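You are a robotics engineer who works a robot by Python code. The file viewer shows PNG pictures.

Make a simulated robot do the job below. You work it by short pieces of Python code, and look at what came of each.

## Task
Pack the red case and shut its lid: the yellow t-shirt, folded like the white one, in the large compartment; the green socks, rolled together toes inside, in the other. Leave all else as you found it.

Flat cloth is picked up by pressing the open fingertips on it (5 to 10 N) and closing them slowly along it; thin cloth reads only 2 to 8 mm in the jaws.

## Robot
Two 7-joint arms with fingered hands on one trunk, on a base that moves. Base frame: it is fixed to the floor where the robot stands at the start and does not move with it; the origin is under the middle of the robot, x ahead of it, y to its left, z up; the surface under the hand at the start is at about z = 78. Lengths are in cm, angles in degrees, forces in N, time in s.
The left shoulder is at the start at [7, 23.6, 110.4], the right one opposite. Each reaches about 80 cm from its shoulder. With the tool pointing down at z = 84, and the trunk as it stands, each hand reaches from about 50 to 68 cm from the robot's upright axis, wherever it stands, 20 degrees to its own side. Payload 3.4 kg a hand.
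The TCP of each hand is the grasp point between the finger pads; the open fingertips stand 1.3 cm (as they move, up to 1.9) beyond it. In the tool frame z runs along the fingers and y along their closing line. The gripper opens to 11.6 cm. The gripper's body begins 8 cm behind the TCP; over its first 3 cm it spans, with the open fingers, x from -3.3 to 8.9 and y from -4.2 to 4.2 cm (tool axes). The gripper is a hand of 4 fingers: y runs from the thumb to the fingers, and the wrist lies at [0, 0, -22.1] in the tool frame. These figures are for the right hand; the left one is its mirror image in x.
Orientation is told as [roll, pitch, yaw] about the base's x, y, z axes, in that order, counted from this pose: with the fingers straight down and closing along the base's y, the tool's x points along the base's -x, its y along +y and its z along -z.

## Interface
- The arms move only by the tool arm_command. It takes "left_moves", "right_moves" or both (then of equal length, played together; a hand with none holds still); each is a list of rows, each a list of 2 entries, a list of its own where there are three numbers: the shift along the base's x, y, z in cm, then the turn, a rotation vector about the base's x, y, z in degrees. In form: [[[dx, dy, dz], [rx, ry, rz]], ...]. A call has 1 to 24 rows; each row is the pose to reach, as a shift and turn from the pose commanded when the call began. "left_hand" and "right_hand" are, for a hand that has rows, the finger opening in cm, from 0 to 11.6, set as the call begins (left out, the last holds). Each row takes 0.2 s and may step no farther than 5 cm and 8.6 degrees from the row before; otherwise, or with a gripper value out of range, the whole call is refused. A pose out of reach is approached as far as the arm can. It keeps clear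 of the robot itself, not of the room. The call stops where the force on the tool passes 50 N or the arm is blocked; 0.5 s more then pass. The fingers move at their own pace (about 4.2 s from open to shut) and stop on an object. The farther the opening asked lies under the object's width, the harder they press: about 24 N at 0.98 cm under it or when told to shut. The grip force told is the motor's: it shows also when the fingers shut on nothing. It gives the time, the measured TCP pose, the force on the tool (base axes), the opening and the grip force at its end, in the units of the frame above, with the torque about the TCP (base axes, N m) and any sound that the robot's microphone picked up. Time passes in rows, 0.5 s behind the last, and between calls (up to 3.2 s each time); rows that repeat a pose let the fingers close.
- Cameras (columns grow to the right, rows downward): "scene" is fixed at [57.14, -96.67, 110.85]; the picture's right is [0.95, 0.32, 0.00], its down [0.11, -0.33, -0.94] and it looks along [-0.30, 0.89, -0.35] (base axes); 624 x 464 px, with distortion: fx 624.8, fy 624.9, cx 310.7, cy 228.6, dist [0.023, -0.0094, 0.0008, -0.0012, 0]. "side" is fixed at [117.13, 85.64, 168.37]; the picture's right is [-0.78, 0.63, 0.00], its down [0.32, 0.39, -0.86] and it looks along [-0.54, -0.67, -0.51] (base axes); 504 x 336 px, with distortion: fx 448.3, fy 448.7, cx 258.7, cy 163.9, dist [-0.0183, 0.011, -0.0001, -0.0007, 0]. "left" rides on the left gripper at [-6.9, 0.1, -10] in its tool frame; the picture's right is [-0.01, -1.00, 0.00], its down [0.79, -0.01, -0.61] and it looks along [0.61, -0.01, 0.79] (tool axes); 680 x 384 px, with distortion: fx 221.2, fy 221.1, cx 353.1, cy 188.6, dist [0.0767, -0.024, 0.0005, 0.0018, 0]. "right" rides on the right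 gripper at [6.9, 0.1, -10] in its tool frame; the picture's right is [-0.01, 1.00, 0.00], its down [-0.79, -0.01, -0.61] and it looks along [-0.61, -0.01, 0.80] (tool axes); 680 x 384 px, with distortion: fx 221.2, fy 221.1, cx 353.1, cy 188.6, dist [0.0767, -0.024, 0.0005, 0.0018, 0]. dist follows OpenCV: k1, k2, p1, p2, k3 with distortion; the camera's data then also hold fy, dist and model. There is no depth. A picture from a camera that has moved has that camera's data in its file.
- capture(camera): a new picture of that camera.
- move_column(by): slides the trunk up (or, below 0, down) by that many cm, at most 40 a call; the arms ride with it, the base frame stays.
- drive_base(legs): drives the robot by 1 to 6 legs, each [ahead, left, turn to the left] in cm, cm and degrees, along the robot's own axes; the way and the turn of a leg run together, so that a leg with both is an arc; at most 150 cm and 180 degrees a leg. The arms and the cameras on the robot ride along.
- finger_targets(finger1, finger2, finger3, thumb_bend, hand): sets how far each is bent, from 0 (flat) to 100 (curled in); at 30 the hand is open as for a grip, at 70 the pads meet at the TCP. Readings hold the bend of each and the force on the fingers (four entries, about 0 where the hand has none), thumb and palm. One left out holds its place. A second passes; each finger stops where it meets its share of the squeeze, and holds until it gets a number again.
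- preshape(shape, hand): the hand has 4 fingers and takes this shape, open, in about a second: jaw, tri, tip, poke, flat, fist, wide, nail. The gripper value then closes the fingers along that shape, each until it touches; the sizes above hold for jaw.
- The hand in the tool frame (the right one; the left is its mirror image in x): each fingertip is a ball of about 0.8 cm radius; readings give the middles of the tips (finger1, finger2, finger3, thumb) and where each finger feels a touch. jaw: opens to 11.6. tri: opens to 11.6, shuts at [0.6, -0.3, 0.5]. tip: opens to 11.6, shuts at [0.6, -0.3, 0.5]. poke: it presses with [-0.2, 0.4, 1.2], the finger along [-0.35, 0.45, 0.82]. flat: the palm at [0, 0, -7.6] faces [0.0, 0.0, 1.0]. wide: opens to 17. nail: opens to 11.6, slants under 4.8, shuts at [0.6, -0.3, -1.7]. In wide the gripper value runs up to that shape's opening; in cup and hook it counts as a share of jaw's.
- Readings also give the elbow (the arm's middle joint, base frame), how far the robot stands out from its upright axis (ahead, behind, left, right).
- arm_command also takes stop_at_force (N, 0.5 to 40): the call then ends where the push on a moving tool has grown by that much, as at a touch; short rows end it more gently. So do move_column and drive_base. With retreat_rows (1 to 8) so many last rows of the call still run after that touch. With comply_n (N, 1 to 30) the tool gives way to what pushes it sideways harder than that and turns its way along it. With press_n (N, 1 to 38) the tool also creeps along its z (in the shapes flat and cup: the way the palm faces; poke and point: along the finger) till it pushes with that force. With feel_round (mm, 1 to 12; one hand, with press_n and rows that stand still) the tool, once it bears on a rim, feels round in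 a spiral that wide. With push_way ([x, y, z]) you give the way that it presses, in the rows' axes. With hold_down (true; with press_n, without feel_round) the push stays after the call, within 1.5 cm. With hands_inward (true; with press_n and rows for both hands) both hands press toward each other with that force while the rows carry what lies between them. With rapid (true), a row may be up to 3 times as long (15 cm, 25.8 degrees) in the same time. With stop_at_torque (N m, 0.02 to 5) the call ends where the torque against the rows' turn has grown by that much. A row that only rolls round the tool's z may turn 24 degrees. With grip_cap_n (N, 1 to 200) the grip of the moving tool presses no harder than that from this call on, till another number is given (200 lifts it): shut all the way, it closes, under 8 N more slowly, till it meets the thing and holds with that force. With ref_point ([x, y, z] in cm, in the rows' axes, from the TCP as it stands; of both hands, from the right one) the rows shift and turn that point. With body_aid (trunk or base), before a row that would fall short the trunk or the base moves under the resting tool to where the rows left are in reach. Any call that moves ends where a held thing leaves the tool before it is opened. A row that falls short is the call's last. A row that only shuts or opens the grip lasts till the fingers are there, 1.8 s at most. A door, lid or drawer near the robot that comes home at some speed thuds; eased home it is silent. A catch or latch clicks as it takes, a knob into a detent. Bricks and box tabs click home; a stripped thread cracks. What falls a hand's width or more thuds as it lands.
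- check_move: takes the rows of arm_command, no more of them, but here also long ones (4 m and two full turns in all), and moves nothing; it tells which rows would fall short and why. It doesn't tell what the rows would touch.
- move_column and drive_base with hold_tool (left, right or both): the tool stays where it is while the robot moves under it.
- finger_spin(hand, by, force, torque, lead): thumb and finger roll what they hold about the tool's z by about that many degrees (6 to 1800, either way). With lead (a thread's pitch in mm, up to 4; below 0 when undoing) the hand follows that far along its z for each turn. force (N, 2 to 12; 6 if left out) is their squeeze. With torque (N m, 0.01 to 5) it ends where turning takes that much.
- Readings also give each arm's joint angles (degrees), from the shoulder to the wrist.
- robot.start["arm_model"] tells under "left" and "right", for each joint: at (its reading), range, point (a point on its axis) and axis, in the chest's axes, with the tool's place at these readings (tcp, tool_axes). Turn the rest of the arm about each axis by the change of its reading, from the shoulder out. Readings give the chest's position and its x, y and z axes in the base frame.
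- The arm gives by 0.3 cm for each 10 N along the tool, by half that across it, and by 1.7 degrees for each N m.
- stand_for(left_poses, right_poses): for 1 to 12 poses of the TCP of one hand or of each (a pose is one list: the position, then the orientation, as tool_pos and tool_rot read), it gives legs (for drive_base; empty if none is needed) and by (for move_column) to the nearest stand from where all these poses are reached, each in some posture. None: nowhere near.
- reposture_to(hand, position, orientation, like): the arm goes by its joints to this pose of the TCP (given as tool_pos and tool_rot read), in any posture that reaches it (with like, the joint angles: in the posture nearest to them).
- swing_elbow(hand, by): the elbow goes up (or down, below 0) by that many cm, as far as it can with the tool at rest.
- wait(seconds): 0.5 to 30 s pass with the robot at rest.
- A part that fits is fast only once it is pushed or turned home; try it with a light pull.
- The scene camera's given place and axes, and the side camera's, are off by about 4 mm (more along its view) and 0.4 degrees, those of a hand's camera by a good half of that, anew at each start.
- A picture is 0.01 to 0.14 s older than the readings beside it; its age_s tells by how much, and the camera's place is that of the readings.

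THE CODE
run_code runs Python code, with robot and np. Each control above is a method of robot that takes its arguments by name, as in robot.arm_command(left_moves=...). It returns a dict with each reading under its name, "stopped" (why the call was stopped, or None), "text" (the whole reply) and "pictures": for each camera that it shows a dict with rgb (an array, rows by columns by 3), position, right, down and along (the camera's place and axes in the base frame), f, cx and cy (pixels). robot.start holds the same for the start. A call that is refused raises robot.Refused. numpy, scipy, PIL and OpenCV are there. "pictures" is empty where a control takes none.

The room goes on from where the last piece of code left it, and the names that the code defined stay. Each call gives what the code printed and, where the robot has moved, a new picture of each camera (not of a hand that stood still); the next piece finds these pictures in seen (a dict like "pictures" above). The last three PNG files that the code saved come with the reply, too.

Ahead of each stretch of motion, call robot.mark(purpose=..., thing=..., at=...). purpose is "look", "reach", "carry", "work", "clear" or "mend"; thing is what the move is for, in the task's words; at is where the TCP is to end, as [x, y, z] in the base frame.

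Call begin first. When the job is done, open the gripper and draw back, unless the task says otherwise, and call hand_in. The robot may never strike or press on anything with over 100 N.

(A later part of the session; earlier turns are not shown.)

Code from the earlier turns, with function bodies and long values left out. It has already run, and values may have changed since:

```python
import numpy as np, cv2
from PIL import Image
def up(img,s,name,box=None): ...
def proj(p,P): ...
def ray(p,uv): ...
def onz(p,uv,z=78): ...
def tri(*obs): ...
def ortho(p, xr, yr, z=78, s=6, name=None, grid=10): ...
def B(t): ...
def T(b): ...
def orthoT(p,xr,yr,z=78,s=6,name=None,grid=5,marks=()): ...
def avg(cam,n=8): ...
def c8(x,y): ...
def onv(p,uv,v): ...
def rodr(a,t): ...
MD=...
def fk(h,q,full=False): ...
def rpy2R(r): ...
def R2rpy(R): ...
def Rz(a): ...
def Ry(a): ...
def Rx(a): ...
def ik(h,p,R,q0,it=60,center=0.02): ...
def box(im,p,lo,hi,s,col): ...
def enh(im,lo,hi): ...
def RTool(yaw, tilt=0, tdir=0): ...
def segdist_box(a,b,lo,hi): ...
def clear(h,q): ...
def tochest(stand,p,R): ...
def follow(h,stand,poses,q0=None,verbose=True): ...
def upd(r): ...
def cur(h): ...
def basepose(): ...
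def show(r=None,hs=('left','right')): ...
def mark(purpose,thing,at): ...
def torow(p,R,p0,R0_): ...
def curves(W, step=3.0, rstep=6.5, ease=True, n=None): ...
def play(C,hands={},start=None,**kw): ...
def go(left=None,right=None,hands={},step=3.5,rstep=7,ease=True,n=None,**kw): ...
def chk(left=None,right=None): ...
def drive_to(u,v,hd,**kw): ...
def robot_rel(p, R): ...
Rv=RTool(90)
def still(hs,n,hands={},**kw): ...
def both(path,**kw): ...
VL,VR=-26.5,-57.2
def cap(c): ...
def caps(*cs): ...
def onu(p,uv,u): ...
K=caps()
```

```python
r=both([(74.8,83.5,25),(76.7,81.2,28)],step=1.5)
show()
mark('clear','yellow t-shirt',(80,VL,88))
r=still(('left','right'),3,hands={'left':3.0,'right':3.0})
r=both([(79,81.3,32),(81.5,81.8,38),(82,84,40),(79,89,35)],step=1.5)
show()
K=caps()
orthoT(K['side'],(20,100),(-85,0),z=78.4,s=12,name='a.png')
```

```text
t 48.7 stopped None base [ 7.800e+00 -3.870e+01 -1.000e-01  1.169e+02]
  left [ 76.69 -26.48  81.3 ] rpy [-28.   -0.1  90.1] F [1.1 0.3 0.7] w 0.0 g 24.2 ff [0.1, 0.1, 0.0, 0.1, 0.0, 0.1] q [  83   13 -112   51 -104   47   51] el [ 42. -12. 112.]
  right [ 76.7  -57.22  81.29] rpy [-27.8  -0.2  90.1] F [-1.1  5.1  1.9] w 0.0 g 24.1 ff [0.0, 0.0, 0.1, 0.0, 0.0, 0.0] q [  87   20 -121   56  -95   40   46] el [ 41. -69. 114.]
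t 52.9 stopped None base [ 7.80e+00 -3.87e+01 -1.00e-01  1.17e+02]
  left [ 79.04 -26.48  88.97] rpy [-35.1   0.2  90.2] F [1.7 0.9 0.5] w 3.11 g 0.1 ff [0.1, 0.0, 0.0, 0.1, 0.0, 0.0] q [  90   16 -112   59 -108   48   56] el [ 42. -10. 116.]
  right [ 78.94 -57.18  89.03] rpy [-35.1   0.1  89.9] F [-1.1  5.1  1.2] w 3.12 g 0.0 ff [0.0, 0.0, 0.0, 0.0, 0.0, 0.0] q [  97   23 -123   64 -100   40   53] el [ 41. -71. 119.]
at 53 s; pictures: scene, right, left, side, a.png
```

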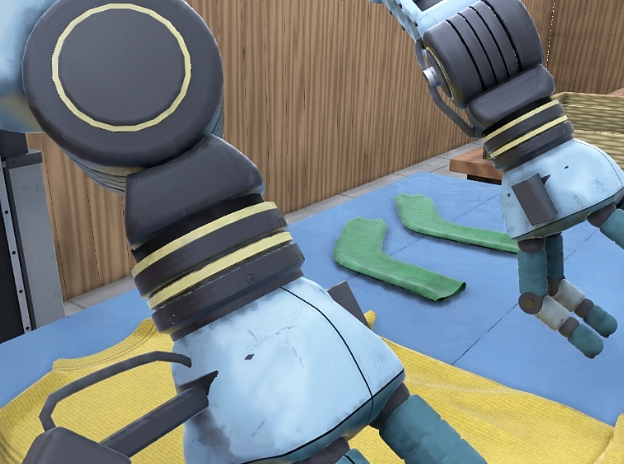

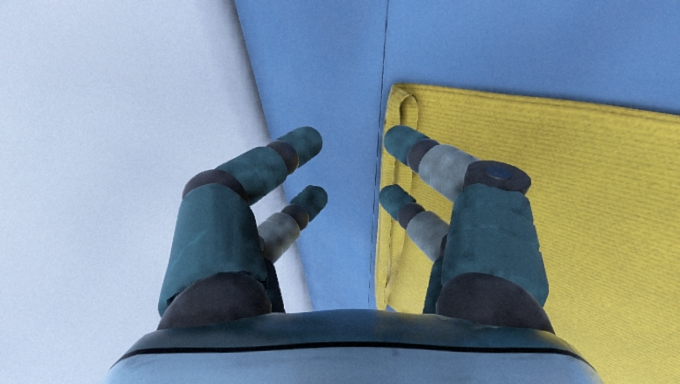

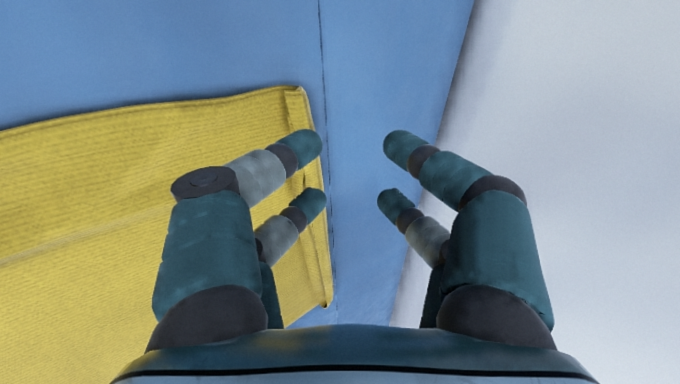

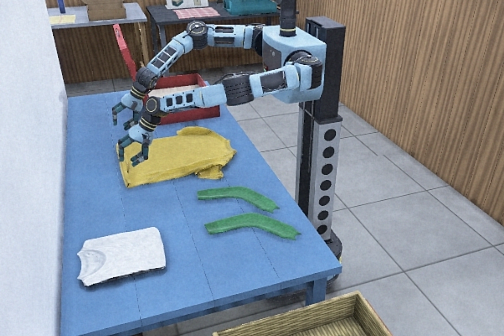

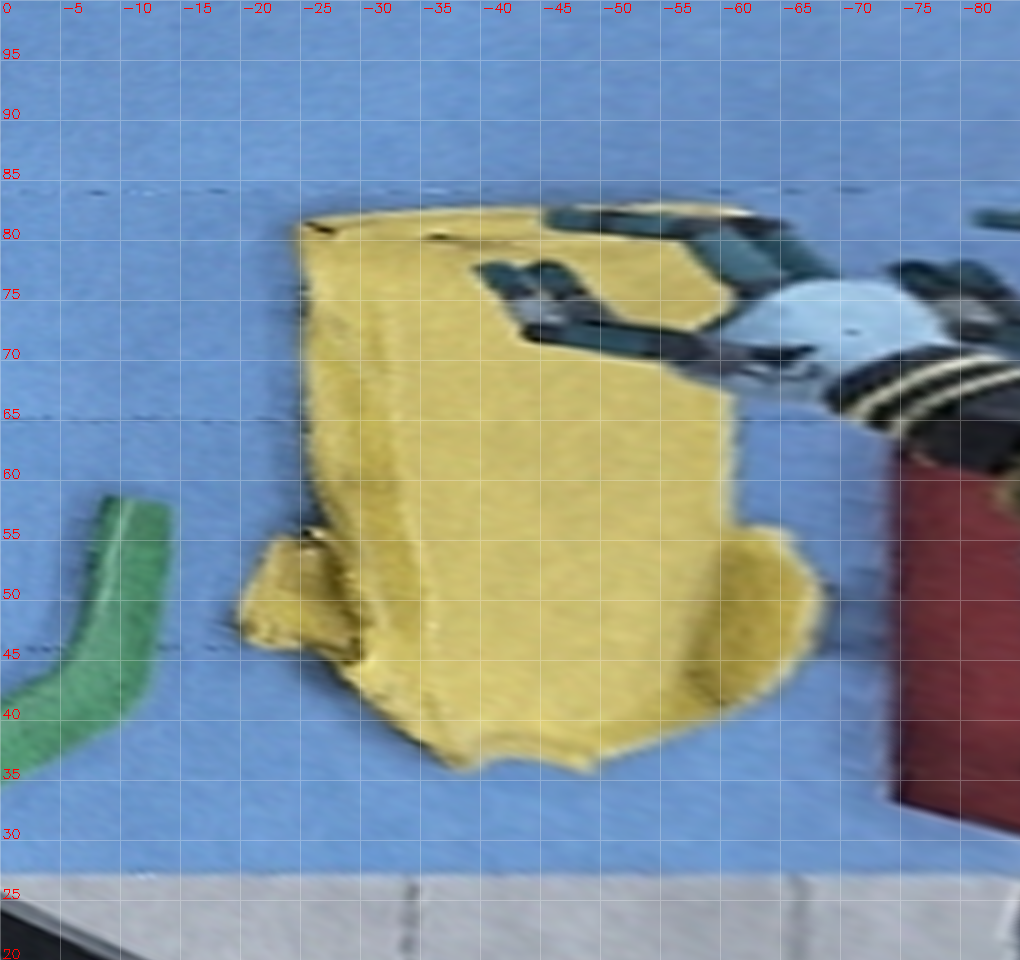

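```python
mark('reach','yellow t-shirt',(50,-22,80))
r=go(left=[((66,-25,93),RTool(90,17)),((50,-22,91),Rv)],right=[((66,-59,93),RTool(90,17)),((50,-63,91),Rv)],hands={'left':5,'right':5},step=3.5)
show()
K=caps()
up(K['left']['rgb'],2.2,'a.png');up(K['right']['rgb'],2.2,'b.png');up(K['scene']['rgb'],3,'c.png',(0,200,500,464))
```

```text
t 55.7 stopped None base [ 7.80e+00 -3.87e+01 -1.00e-01  1.17e+02]
  left [ 49.91 -22.02  91.06] rpy [ 0.  -0.2 89.7] F [ 1.4 -0.3  1.3] w 5.01 g 0.1 ff [0.0, 0.0, 0.0, 0.0, 0.1, 0.0] q [ 104   48 -112  116  -87   75   66] el [ 35.   4. 121.]
  right [ 49.98 -62.98  91.  ] rpy [ 0.   0.1 89.9] F [-0.6  5.7  3.1] w 4.98 g 0.0 ff [0.0, 0.0, 0.0, 0.0, 0.0, 0.0] q [ 114   60 -125  117  -85   73   54] el [ 30. -85. 122.]
at 56 s; pictures: scene, right, left, side, a.png, b.png, c.png
```

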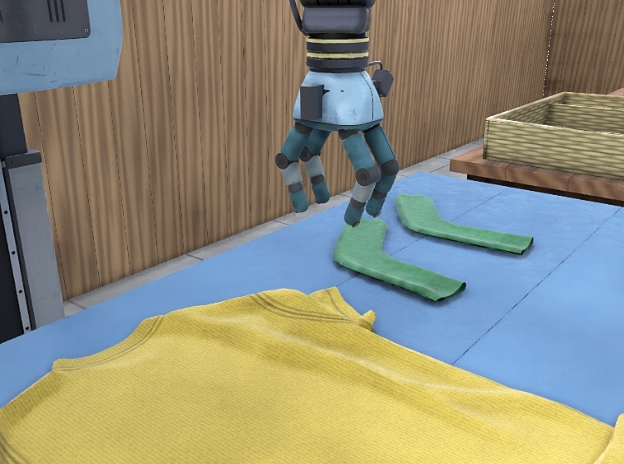

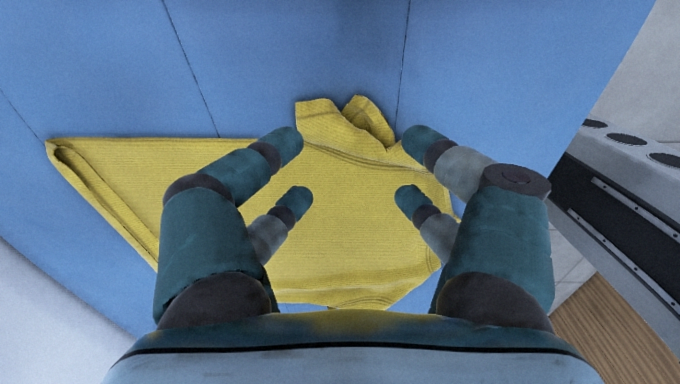

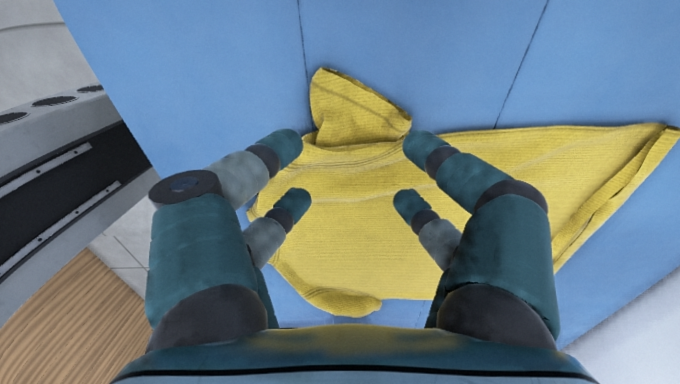

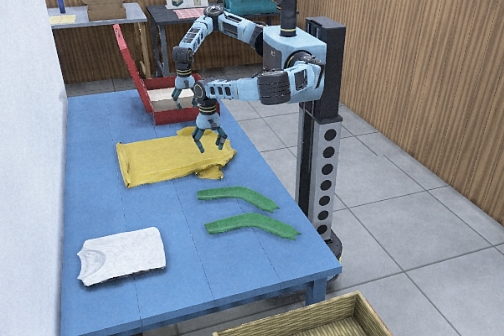

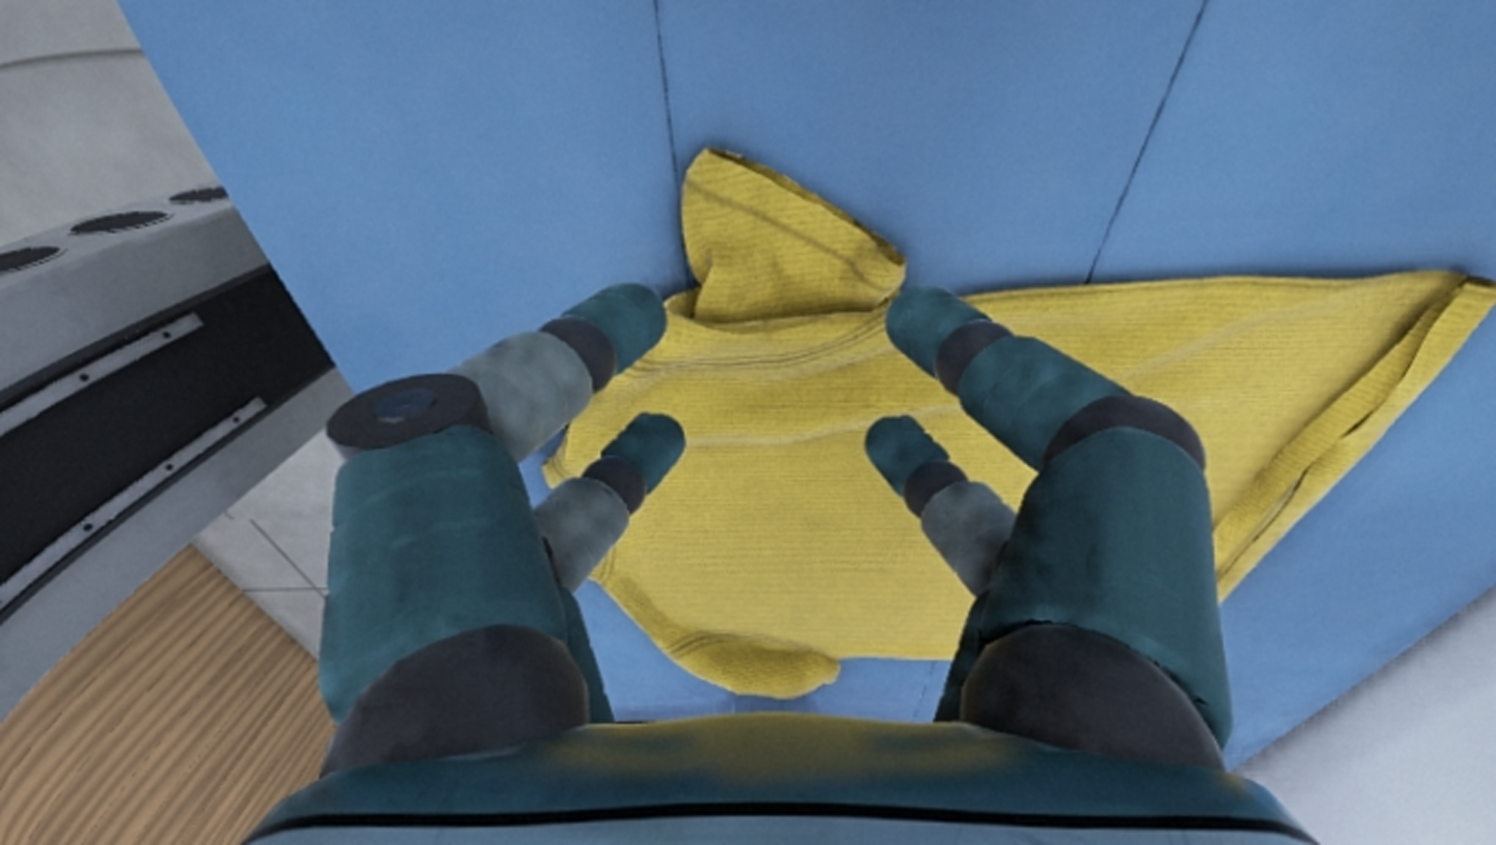

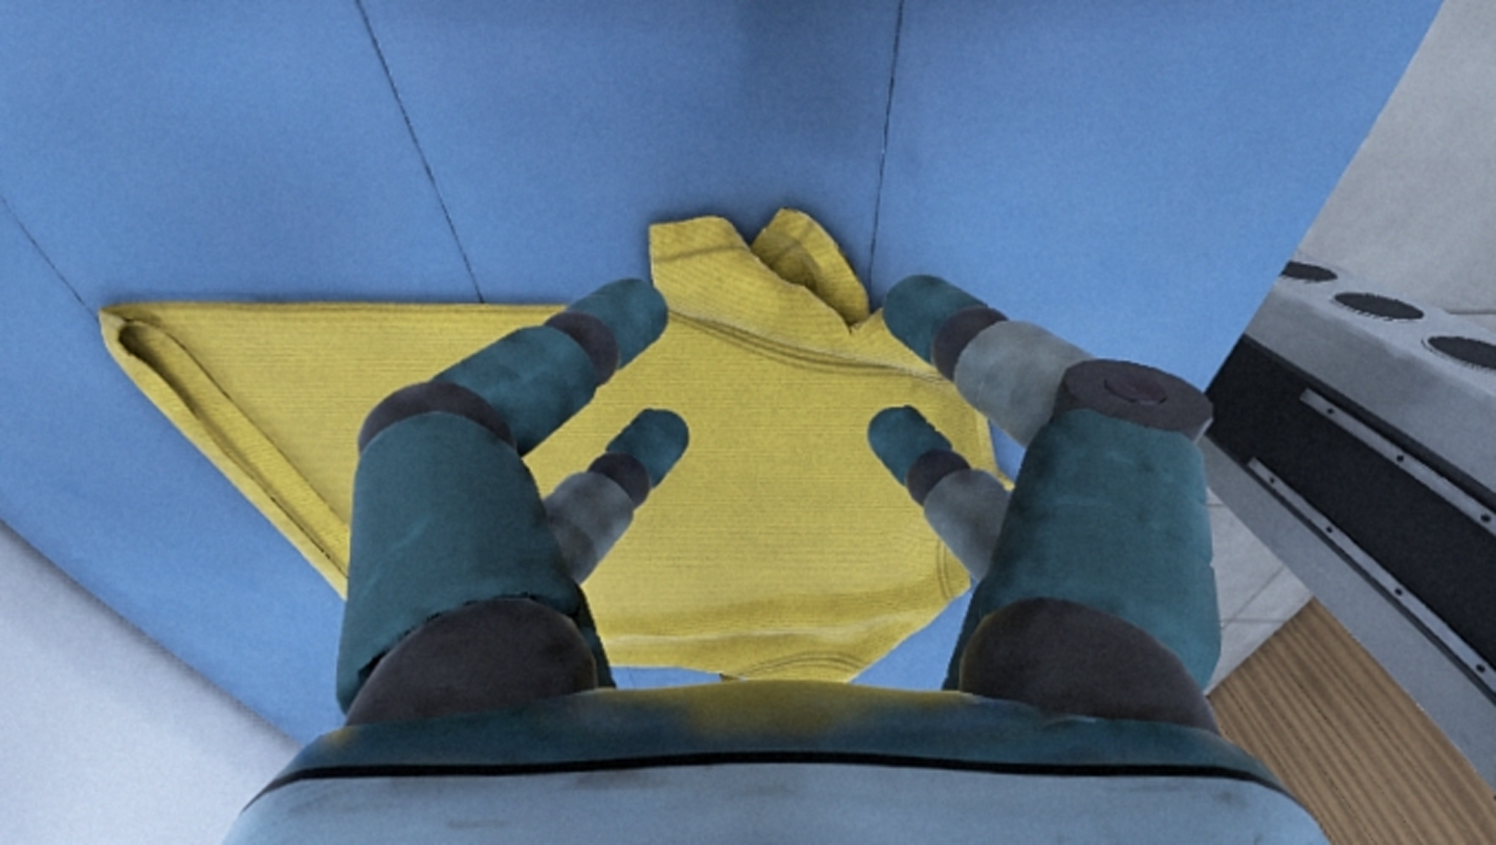

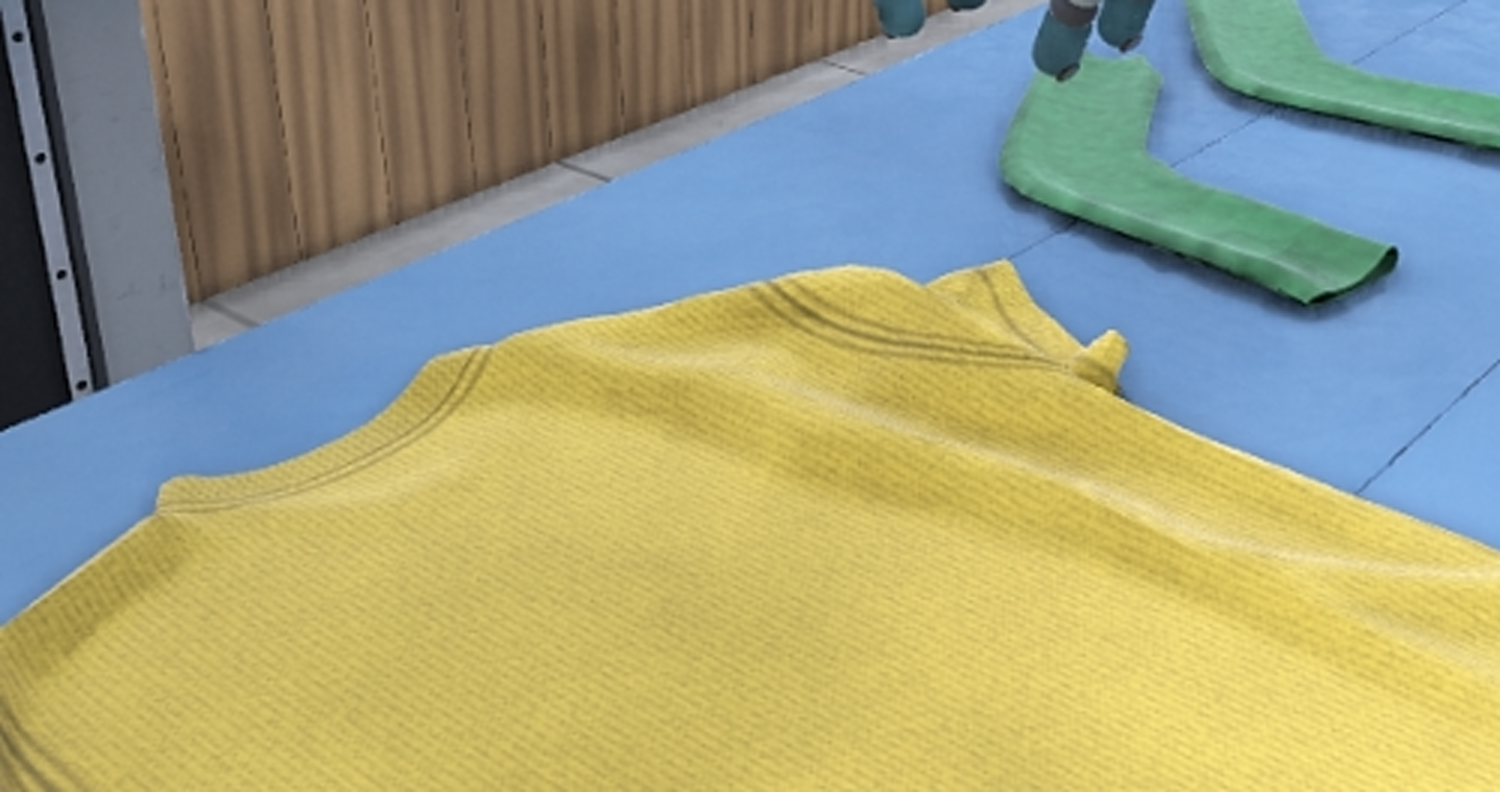

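```python
a=orthoT(K['left'],(30,90),(-42,-10),z=78.7,s=20);b=orthoT(K['right'],(30,90),(-74,-42),z=78.7,s=20)
Image.fromarray(np.concatenate([a,b],1)).save('a.png')
def p22(x,y): return ((x+.5)/2.2-.5,(y+.5)/2.2-.5)
X,e=tri((K['left'],p22(707,150)),(K['scene'],(1005/3,200+261/3)));print('left tip',T(X).round(1),e)
X,e=tri((K['left'],p22(1496,282)),(K['scene'],(623,415)));print('left hem',T(X).round(1),e)
print(T(onz(K['right'],[p22(790,210),p22(650,226),p22(720,217)],78.8)).round(1))
X,e=tri((K['right'],p22(650,226)),(K['left'],p22(838,668)));print('right low corner',T(X).round(1),e)
up(K['right']['rgb'],9,'b.png',(270,75,430,185))
```

```text
left tip [ 47.3 -18.6  79.2] [0.25, 0.25]
left hem [ 80.  -23.9  80. ] [0.3, 0.3]
[[ 49.4 -64.2  78.8]
 [ 55.5 -63.6  78.8]
 [ 52.4 -63.9  78.8]]
right low corner [ 55.8 -63.3  77.8] [0.01, 0.01]
at 56 s; pictures: a.png, b.png
```

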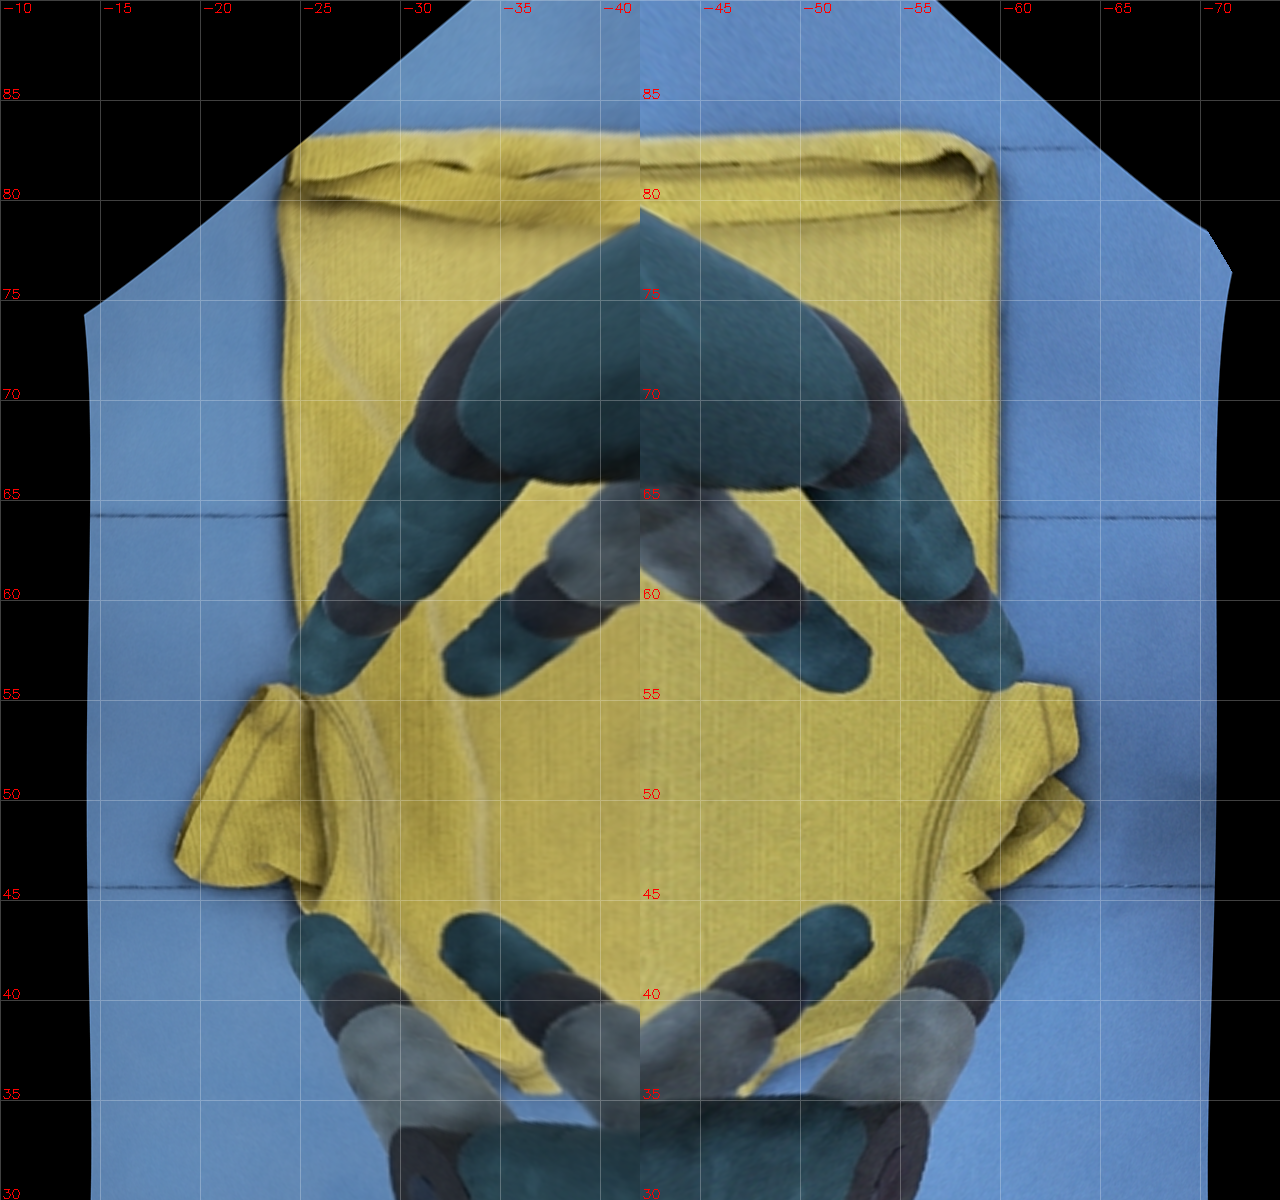

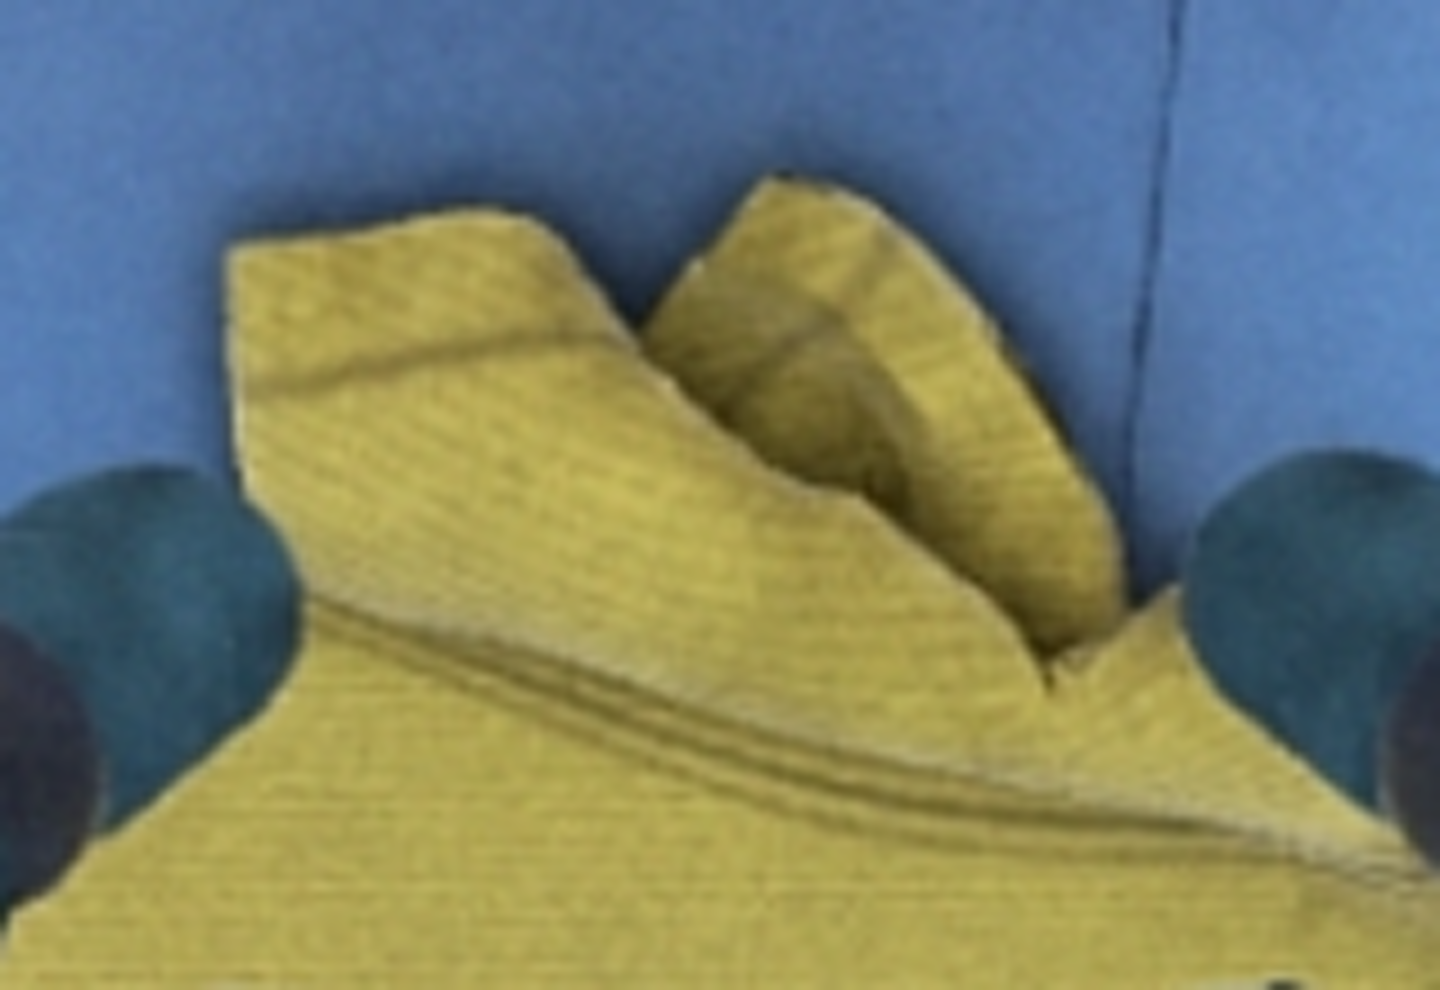

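```python
RLt=RTool(90,6,90);RRt=RTool(90,6,-90)
mark('mend','yellow t-shirt',(48.4,-14.2,79.9))
r=go(left=[((48.6,-18.6,85),RLt),((48.5,-19.2,79.95),RLt)],right=[((48.7,-65.8,85),RRt),((48.7,-65.1,79.95),RRt)],hands={'left':0.4,'right':0.4},step=1.6)
show()
K=caps('left','right')
up(K['left']['rgb'],4,'a.png',(200,40,520,300));up(K['right']['rgb'],4,'b.png',(200,40,520,300))
```

```text
t 58.1 stopped None base [ 7.800e+00 -3.870e+01 -1.000e-01  1.172e+02]
  left [ 48.49 -19.23  79.95] rpy [ 0.1 -5.8 90.1] F [ 1.1 -1.3  1.2] w 0.45 g 0.1 ff [0.1, 0.0, 0.0, 0.0, 0.0, 0.1] q [  93   44 -121  112 -102   67   70] el [ 36.   2. 117.]
  right [ 48.67 -65.12  79.92] rpy [-0.1  6.1 90.1] F [-1.1  5.4  2.9] w 0.47 g 0.0 ff [0.1, 0.1, 0.0, 0.1, 0.0, 0.0] q [  95   56 -125  113 -104   66   60] el [ 32. -84. 117.]
at 58 s; pictures: scene, right, left, side, a.png, b.png
```

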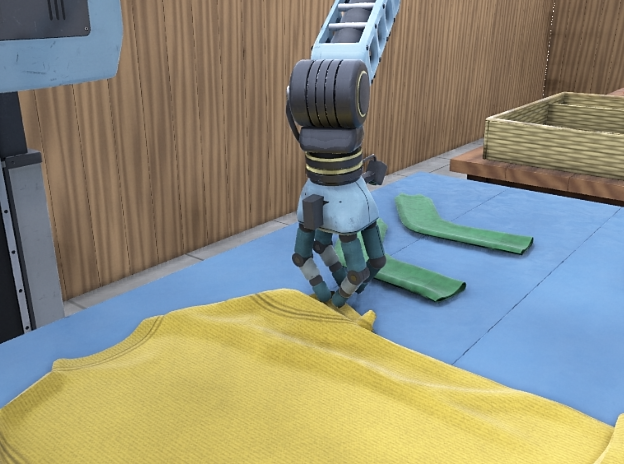

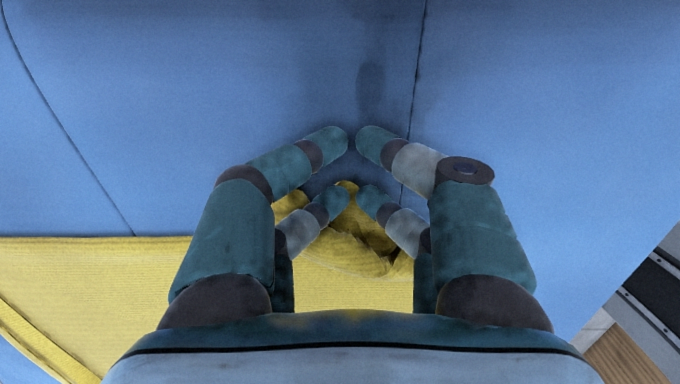

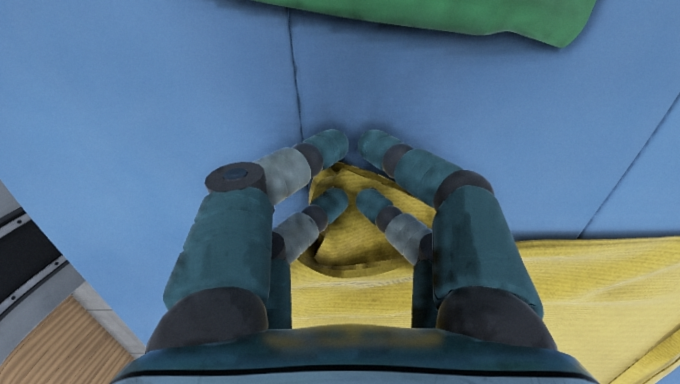

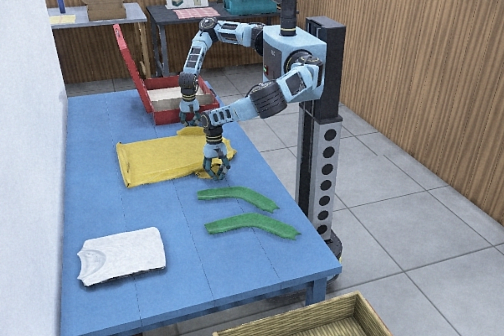

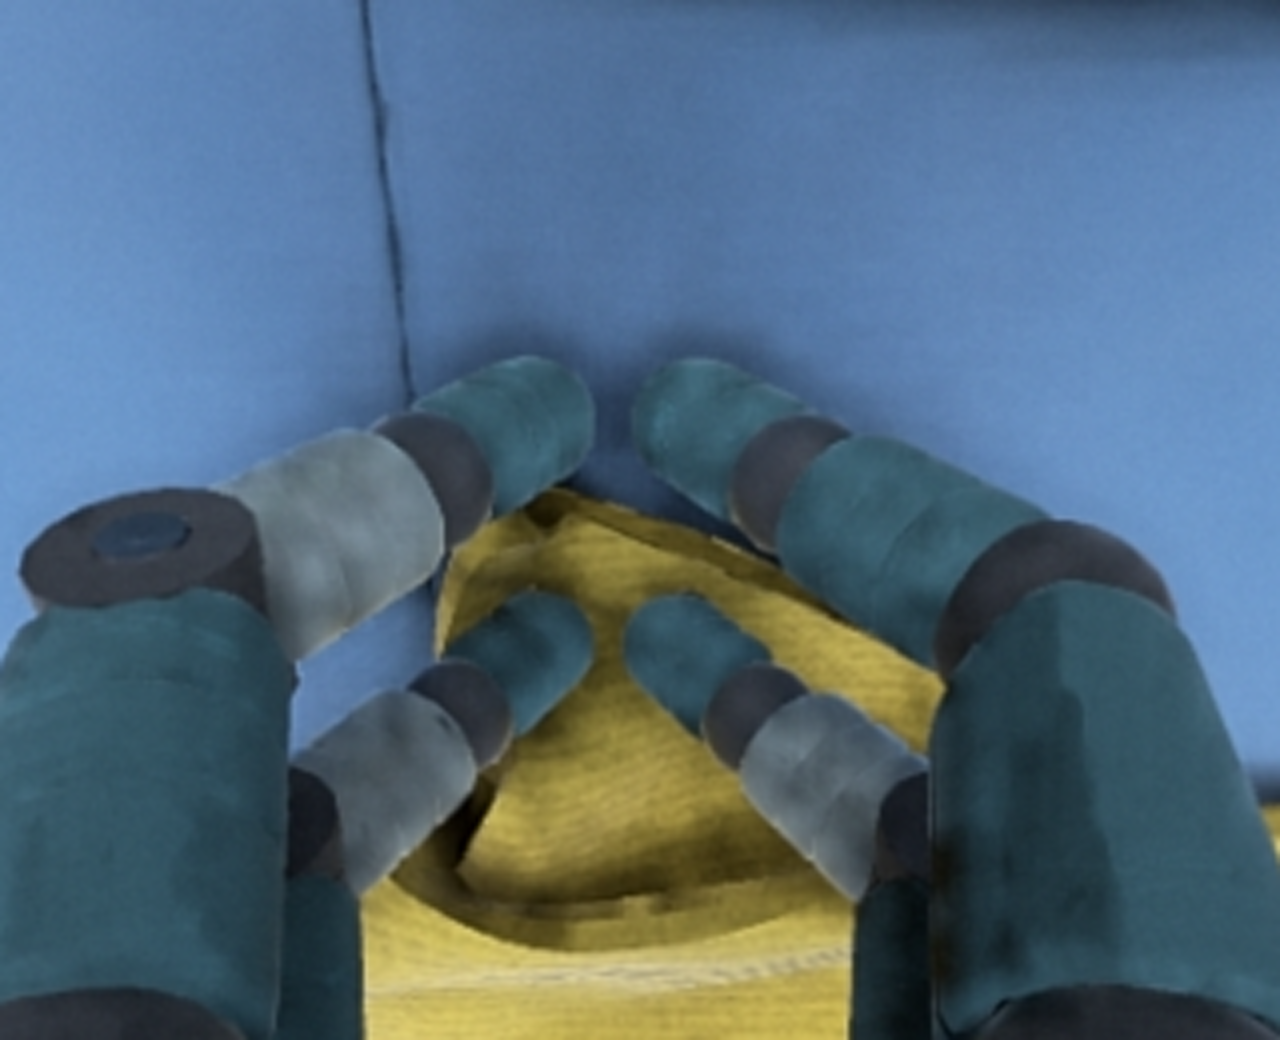

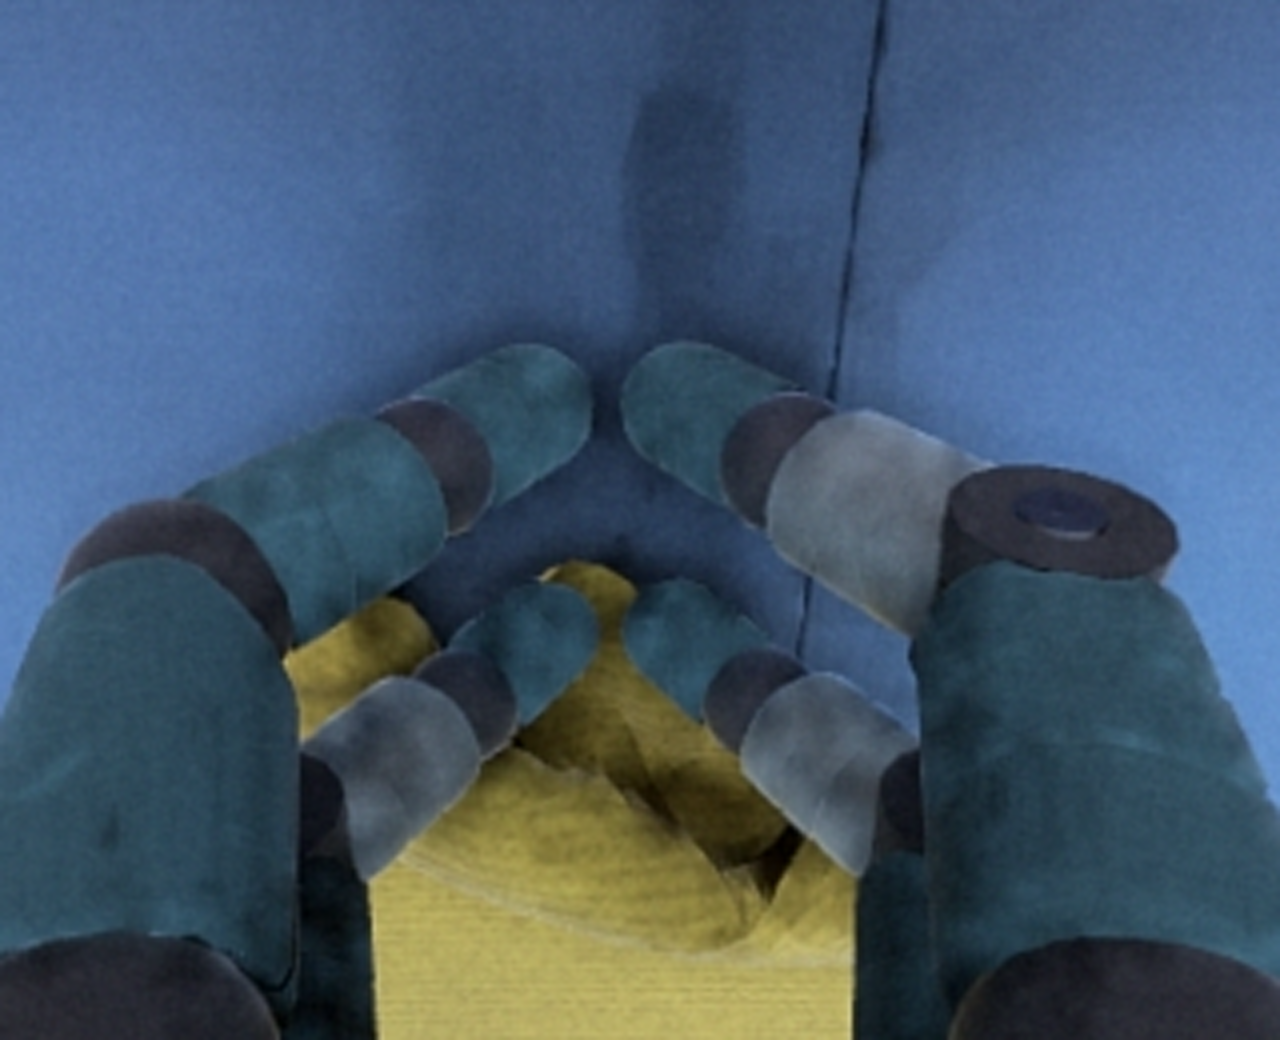

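```python
r=still(('left','right'),7,hands={'right':0},press_n=6)
show()
def rel(d,n,n0=0): 
    s=np.r_[np.zeros(n0),(1-np.cos(np.pi*np.arange(1,n+1)/n))/2]
    return [[B(np.array(d)*x).round(3).tolist(),[0,0,0]] for x in s]
r=upd(robot.arm_command(left_moves=rel((0,4.8,0),10),right_moves=rel((-1.6,-5.4,0),10),press_n=6))
show()
K=caps()
orthoT(K['side'],(20,100),(-85,0),z=78.6,s=12,name='a.png')
```

```text
t 59.9 stopped None base [ 7.800e+00 -3.870e+01 -1.000e-01  1.172e+02]
  left [ 48.49 -19.19  79.71] rpy [-0.1 -5.6 90.1] F [ 1.1 -0.8  6.4] w 0.45 g 0.1 ff [0.0, 0.1, 0.0, 0.0, 0.0, 0.0] q [  92   44 -122  112 -102   67   70] el [ 36.   3. 117.]
  right [ 48.65 -65.13  79.81] rpy [-0.2  6.1 90. ] F [-1.3  5.3  4.4] w 0.0 g 23.7 ff [0.0, 0.0, 0.1, 0.1, 0.1, 0.0] q [  95   56 -125  113 -104   66   60] el [ 32. -84. 117.]
t 62.6 stopped None base [ 7.800e+00 -3.870e+01 -1.000e-01  1.172e+02]
  left [ 48.53 -14.44  79.74] rpy [-0.1 -5.6 90.1] F [ 0.6 -3.4  5.4] w 0.44 g 0.1 ff [0.0, 0.1, 0.0, 0.1, 0.0, 0.0] q [  94   53 -123  113 -104   66   63] el [ 33.   5. 117.]
  right [ 47.02 -70.57  79.83] rpy [-0.2  6.1 90.1] F [-1.   6.7  4.1] w 0.0 g 24.4 ff [0.0, 0.1, 0.1, 0.0, 0.0, 0.1] q [  96   68 -126  115 -106   66   52] el [ 28. -87. 117.]
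at 63 s; pictures: scene, right, left, side, a.png
```

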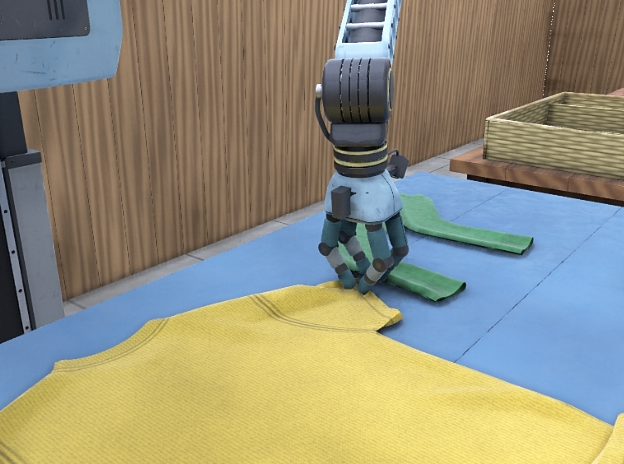

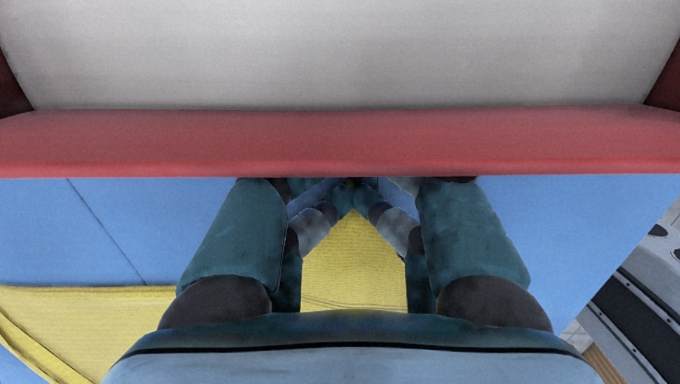

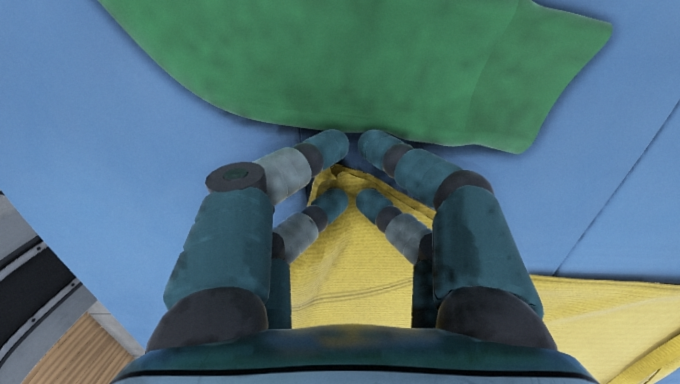

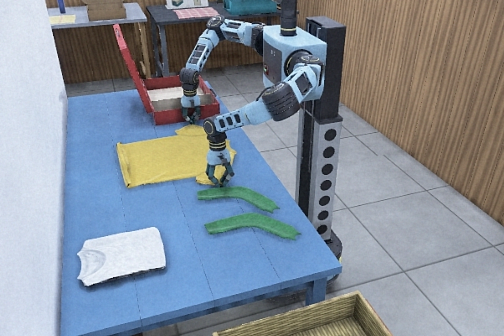

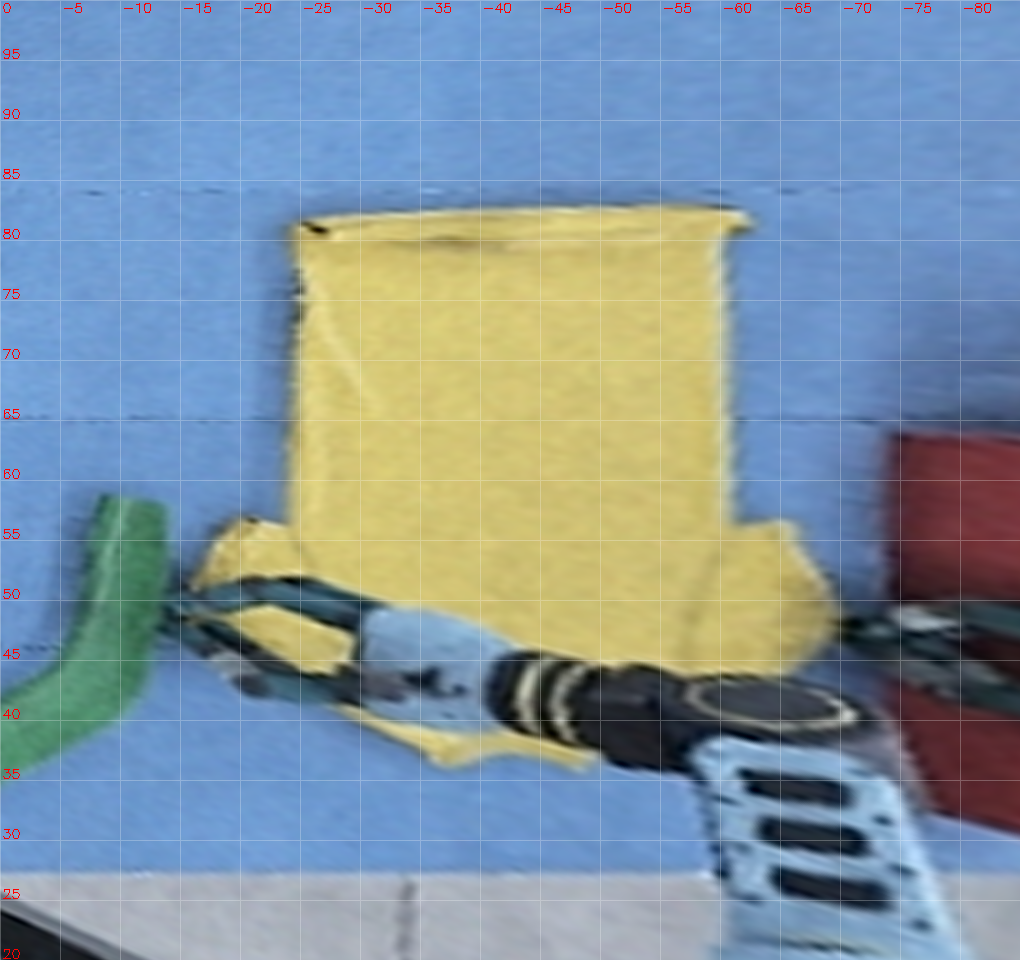

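```python
def segseg(a,b,c,d):
    P=a+np.linspace(0,1,9)[:,None]*(b-a);Q=c+np.linspace(0,1,9)[:,None]*(d-c)
    return np.linalg.norm(P[:,None]-Q[None],axis=2).min()
def links(h,q):
    p,R,pts,_=fk(h,q,True);cam=p+R@np.array([7.5 if h=='right' else -7.5,0,-10])
    return [(pts[1],pts[3],5),(pts[3],pts[5],5.5),(pts[5],p-3*R[:,2],5),(cam,cam,2.5)]
def armarm(ql,qr):
    return min(segseg(a,b,c,d)-r1-r2 for a,b,r1 in links('left',ql) for c,d,r2 in links('right',qr))
def jmargin(h,q):
    m=MD[h]['rng'];return min((q-m[:,0]).min(),(m[:,1]-q).min())
def evalstand(stand,L,Rr,ql=None,qr=None):
    ql=ql if ql is not None else [95,45,-115,100,-100,65,70];qr=qr if qr is not None else [95,45,-115,100,-100,65,70]
    oL=follow('left',stand,L,ql,False);oR=follow('right',stand,Rr,qr,False)
    err=max(max(o[1] for o in oL),max(o[1] for o in oR));cl=min(min(o[2] for o in oL),min(o[2] for o in oR))
    aa=min(armarm(a[0],b[0]) for a,b in zip(oL,oR))
    return err,cl,aa,min(min(o[0][3] for o in oL),min(o[0][3] for o in oR)),max(max(o[0][3] for o in oL),max(o[0][3] for o in oR))
import time,itertools
Lp=[((81,-60.5,80),RTool(90,6,-90)),((81,-53,87),RTool(90,15,-90)),((81,-45,81.5),RTool(90,25,-90))]
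Rp=[((47,-70.5,80),RTool(90,6,-90)),((47,-53,94),RTool(90,8,-90)),((47,-36.5,81),RTool(90,10,-90))]
t0=time.time();res=[]
for ub,vb,hd,zs in itertools.product((16,20,24),(-40,-46,-52),(0,-12,-24),(117,123)):
    e=evalstand((ub,vb,hd,zs),Lp,Rp);res.append(((ub,vb,hd,zs),np.round(e,1)))
for s_,e in sorted(res,key=lambda x:(x[1][0]>0.5,-min(x[1][1],x[1][2])))[:14]:print(s_,e)
print(time.time()-t0)
```

```text
(24, -40, -24, 117) [  0.2  -0.9   8.2  29.6 129.8]
(16, -52, -12, 117) [ 16.3   7.9   7.2   9.3 120.5]
(16, -40, -24, 123) [  7.4   7.1   8.    5.  110.5]
(20, -40, -12, 123) [ 10.3   7.9   7.1   5.  129.8]
(16, -46, -24, 117) [ 14.8   7.   12.7  11.4 111.3]
(16, -40, -24, 117) [  6.8   7.2   6.9   5.  112.2]
(20, -52, -12, 117) [ 14.2   6.8   9.7  16.4 128.5]
(16, -52, -24, 117) [ 27.9   6.2   9.3  32.1 109.2]
(20, -46, -12, 123) [  6.4   6.8   6.1   5.  122.7]
(20, -46, -24, 117) [ 11.4   6.1  11.9  35.5 120.4]
(20, -40, -12, 117) [  9.3   5.8   7.1   5.  131.8]
(20, -52, -12, 123) [ 15.1   5.4  10.5  11.4 120.5]
(16, -52, -24, 123) [ 29.2   5.1   9.1  11.4 101.8]
(20, -46, -24, 123) [ 11.3   5.1  13.8  11.4 112.7]
3.5516886711120605
at 63 s; pictures: none, as the robot has not moved
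```

```python
Lp=[((80.5,-60.3,80.6),RTool(90,30,-90)),((80.5,-53,87),RTool(90,30,-90)),((80.5,-45,82),RTool(90,30,-90))]
Rp=[((47,-70.5,80),RTool(90,6,-90)),((47,-53,94),RTool(90,3,-90)),((47,-36.5,81),RTool(90,0,-90))]
res=[]
for ub,vb,hd,zs in itertools.product((15,18,21,24),(-38,-42,-46,-50),(-5,-12,-19,-26),(113,119)):
    e=evalstand((ub,vb,hd,zs),Lp,Rp);res.append(((ub,vb,hd,zs),np.round(e,1)))
for s_,e in sorted(res,key=lambda x:(x[1][0]>0.5,-min(x[1][1],x[1][2])))[:14]:print(s_,e)
```

```text
(15, -42, -26, 119) [  0.4   7.7   9.3  11.5 107.6]
(15, -42, -26, 113) [  0.2   7.5   8.1  35.7 110.4]
(18, -46, -12, 113) [1.000e-01 7.200e+00 7.100e+00 1.300e+01 1.309e+02]
(18, -38, -26, 119) [  0.    6.6  12.4  19.5 118.2]
(18, -42, -19, 113) [1.000e-01 6.500e+00 9.200e+00 3.230e+01 1.245e+02]
(18, -38, -26, 113) [  0.    6.3  10.8  40.4 118.2]
(21, -50, -5, 119) [  0.5   5.9   6.5  11.5 134.4]
(18, -46, -19, 119) [  0.2   5.8   8.5  33.2 118.3]
(18, -46, -19, 113) [  0.2   5.4   6.9  47.1 124.4]
(21, -38, -19, 119) [  0.4   5.3  13.5  11.6 131.2]
(18, -42, -26, 119) [1.000e-01 5.100e+00 1.030e+01 4.230e+01 1.147e+02]
(21, -42, -12, 113) [1.00e-01 5.10e+00 1.02e+01 2.71e+01 1.37e+02]
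(21, -38, -19, 113) [  0.    4.9  12.   36.2 131.2]
(21, -46, -12, 119) [1.000e-01 4.700e+00 9.200e+00 2.970e+01 1.303e+02]
at 63 s; pictures: none, as the robot has not moved
```

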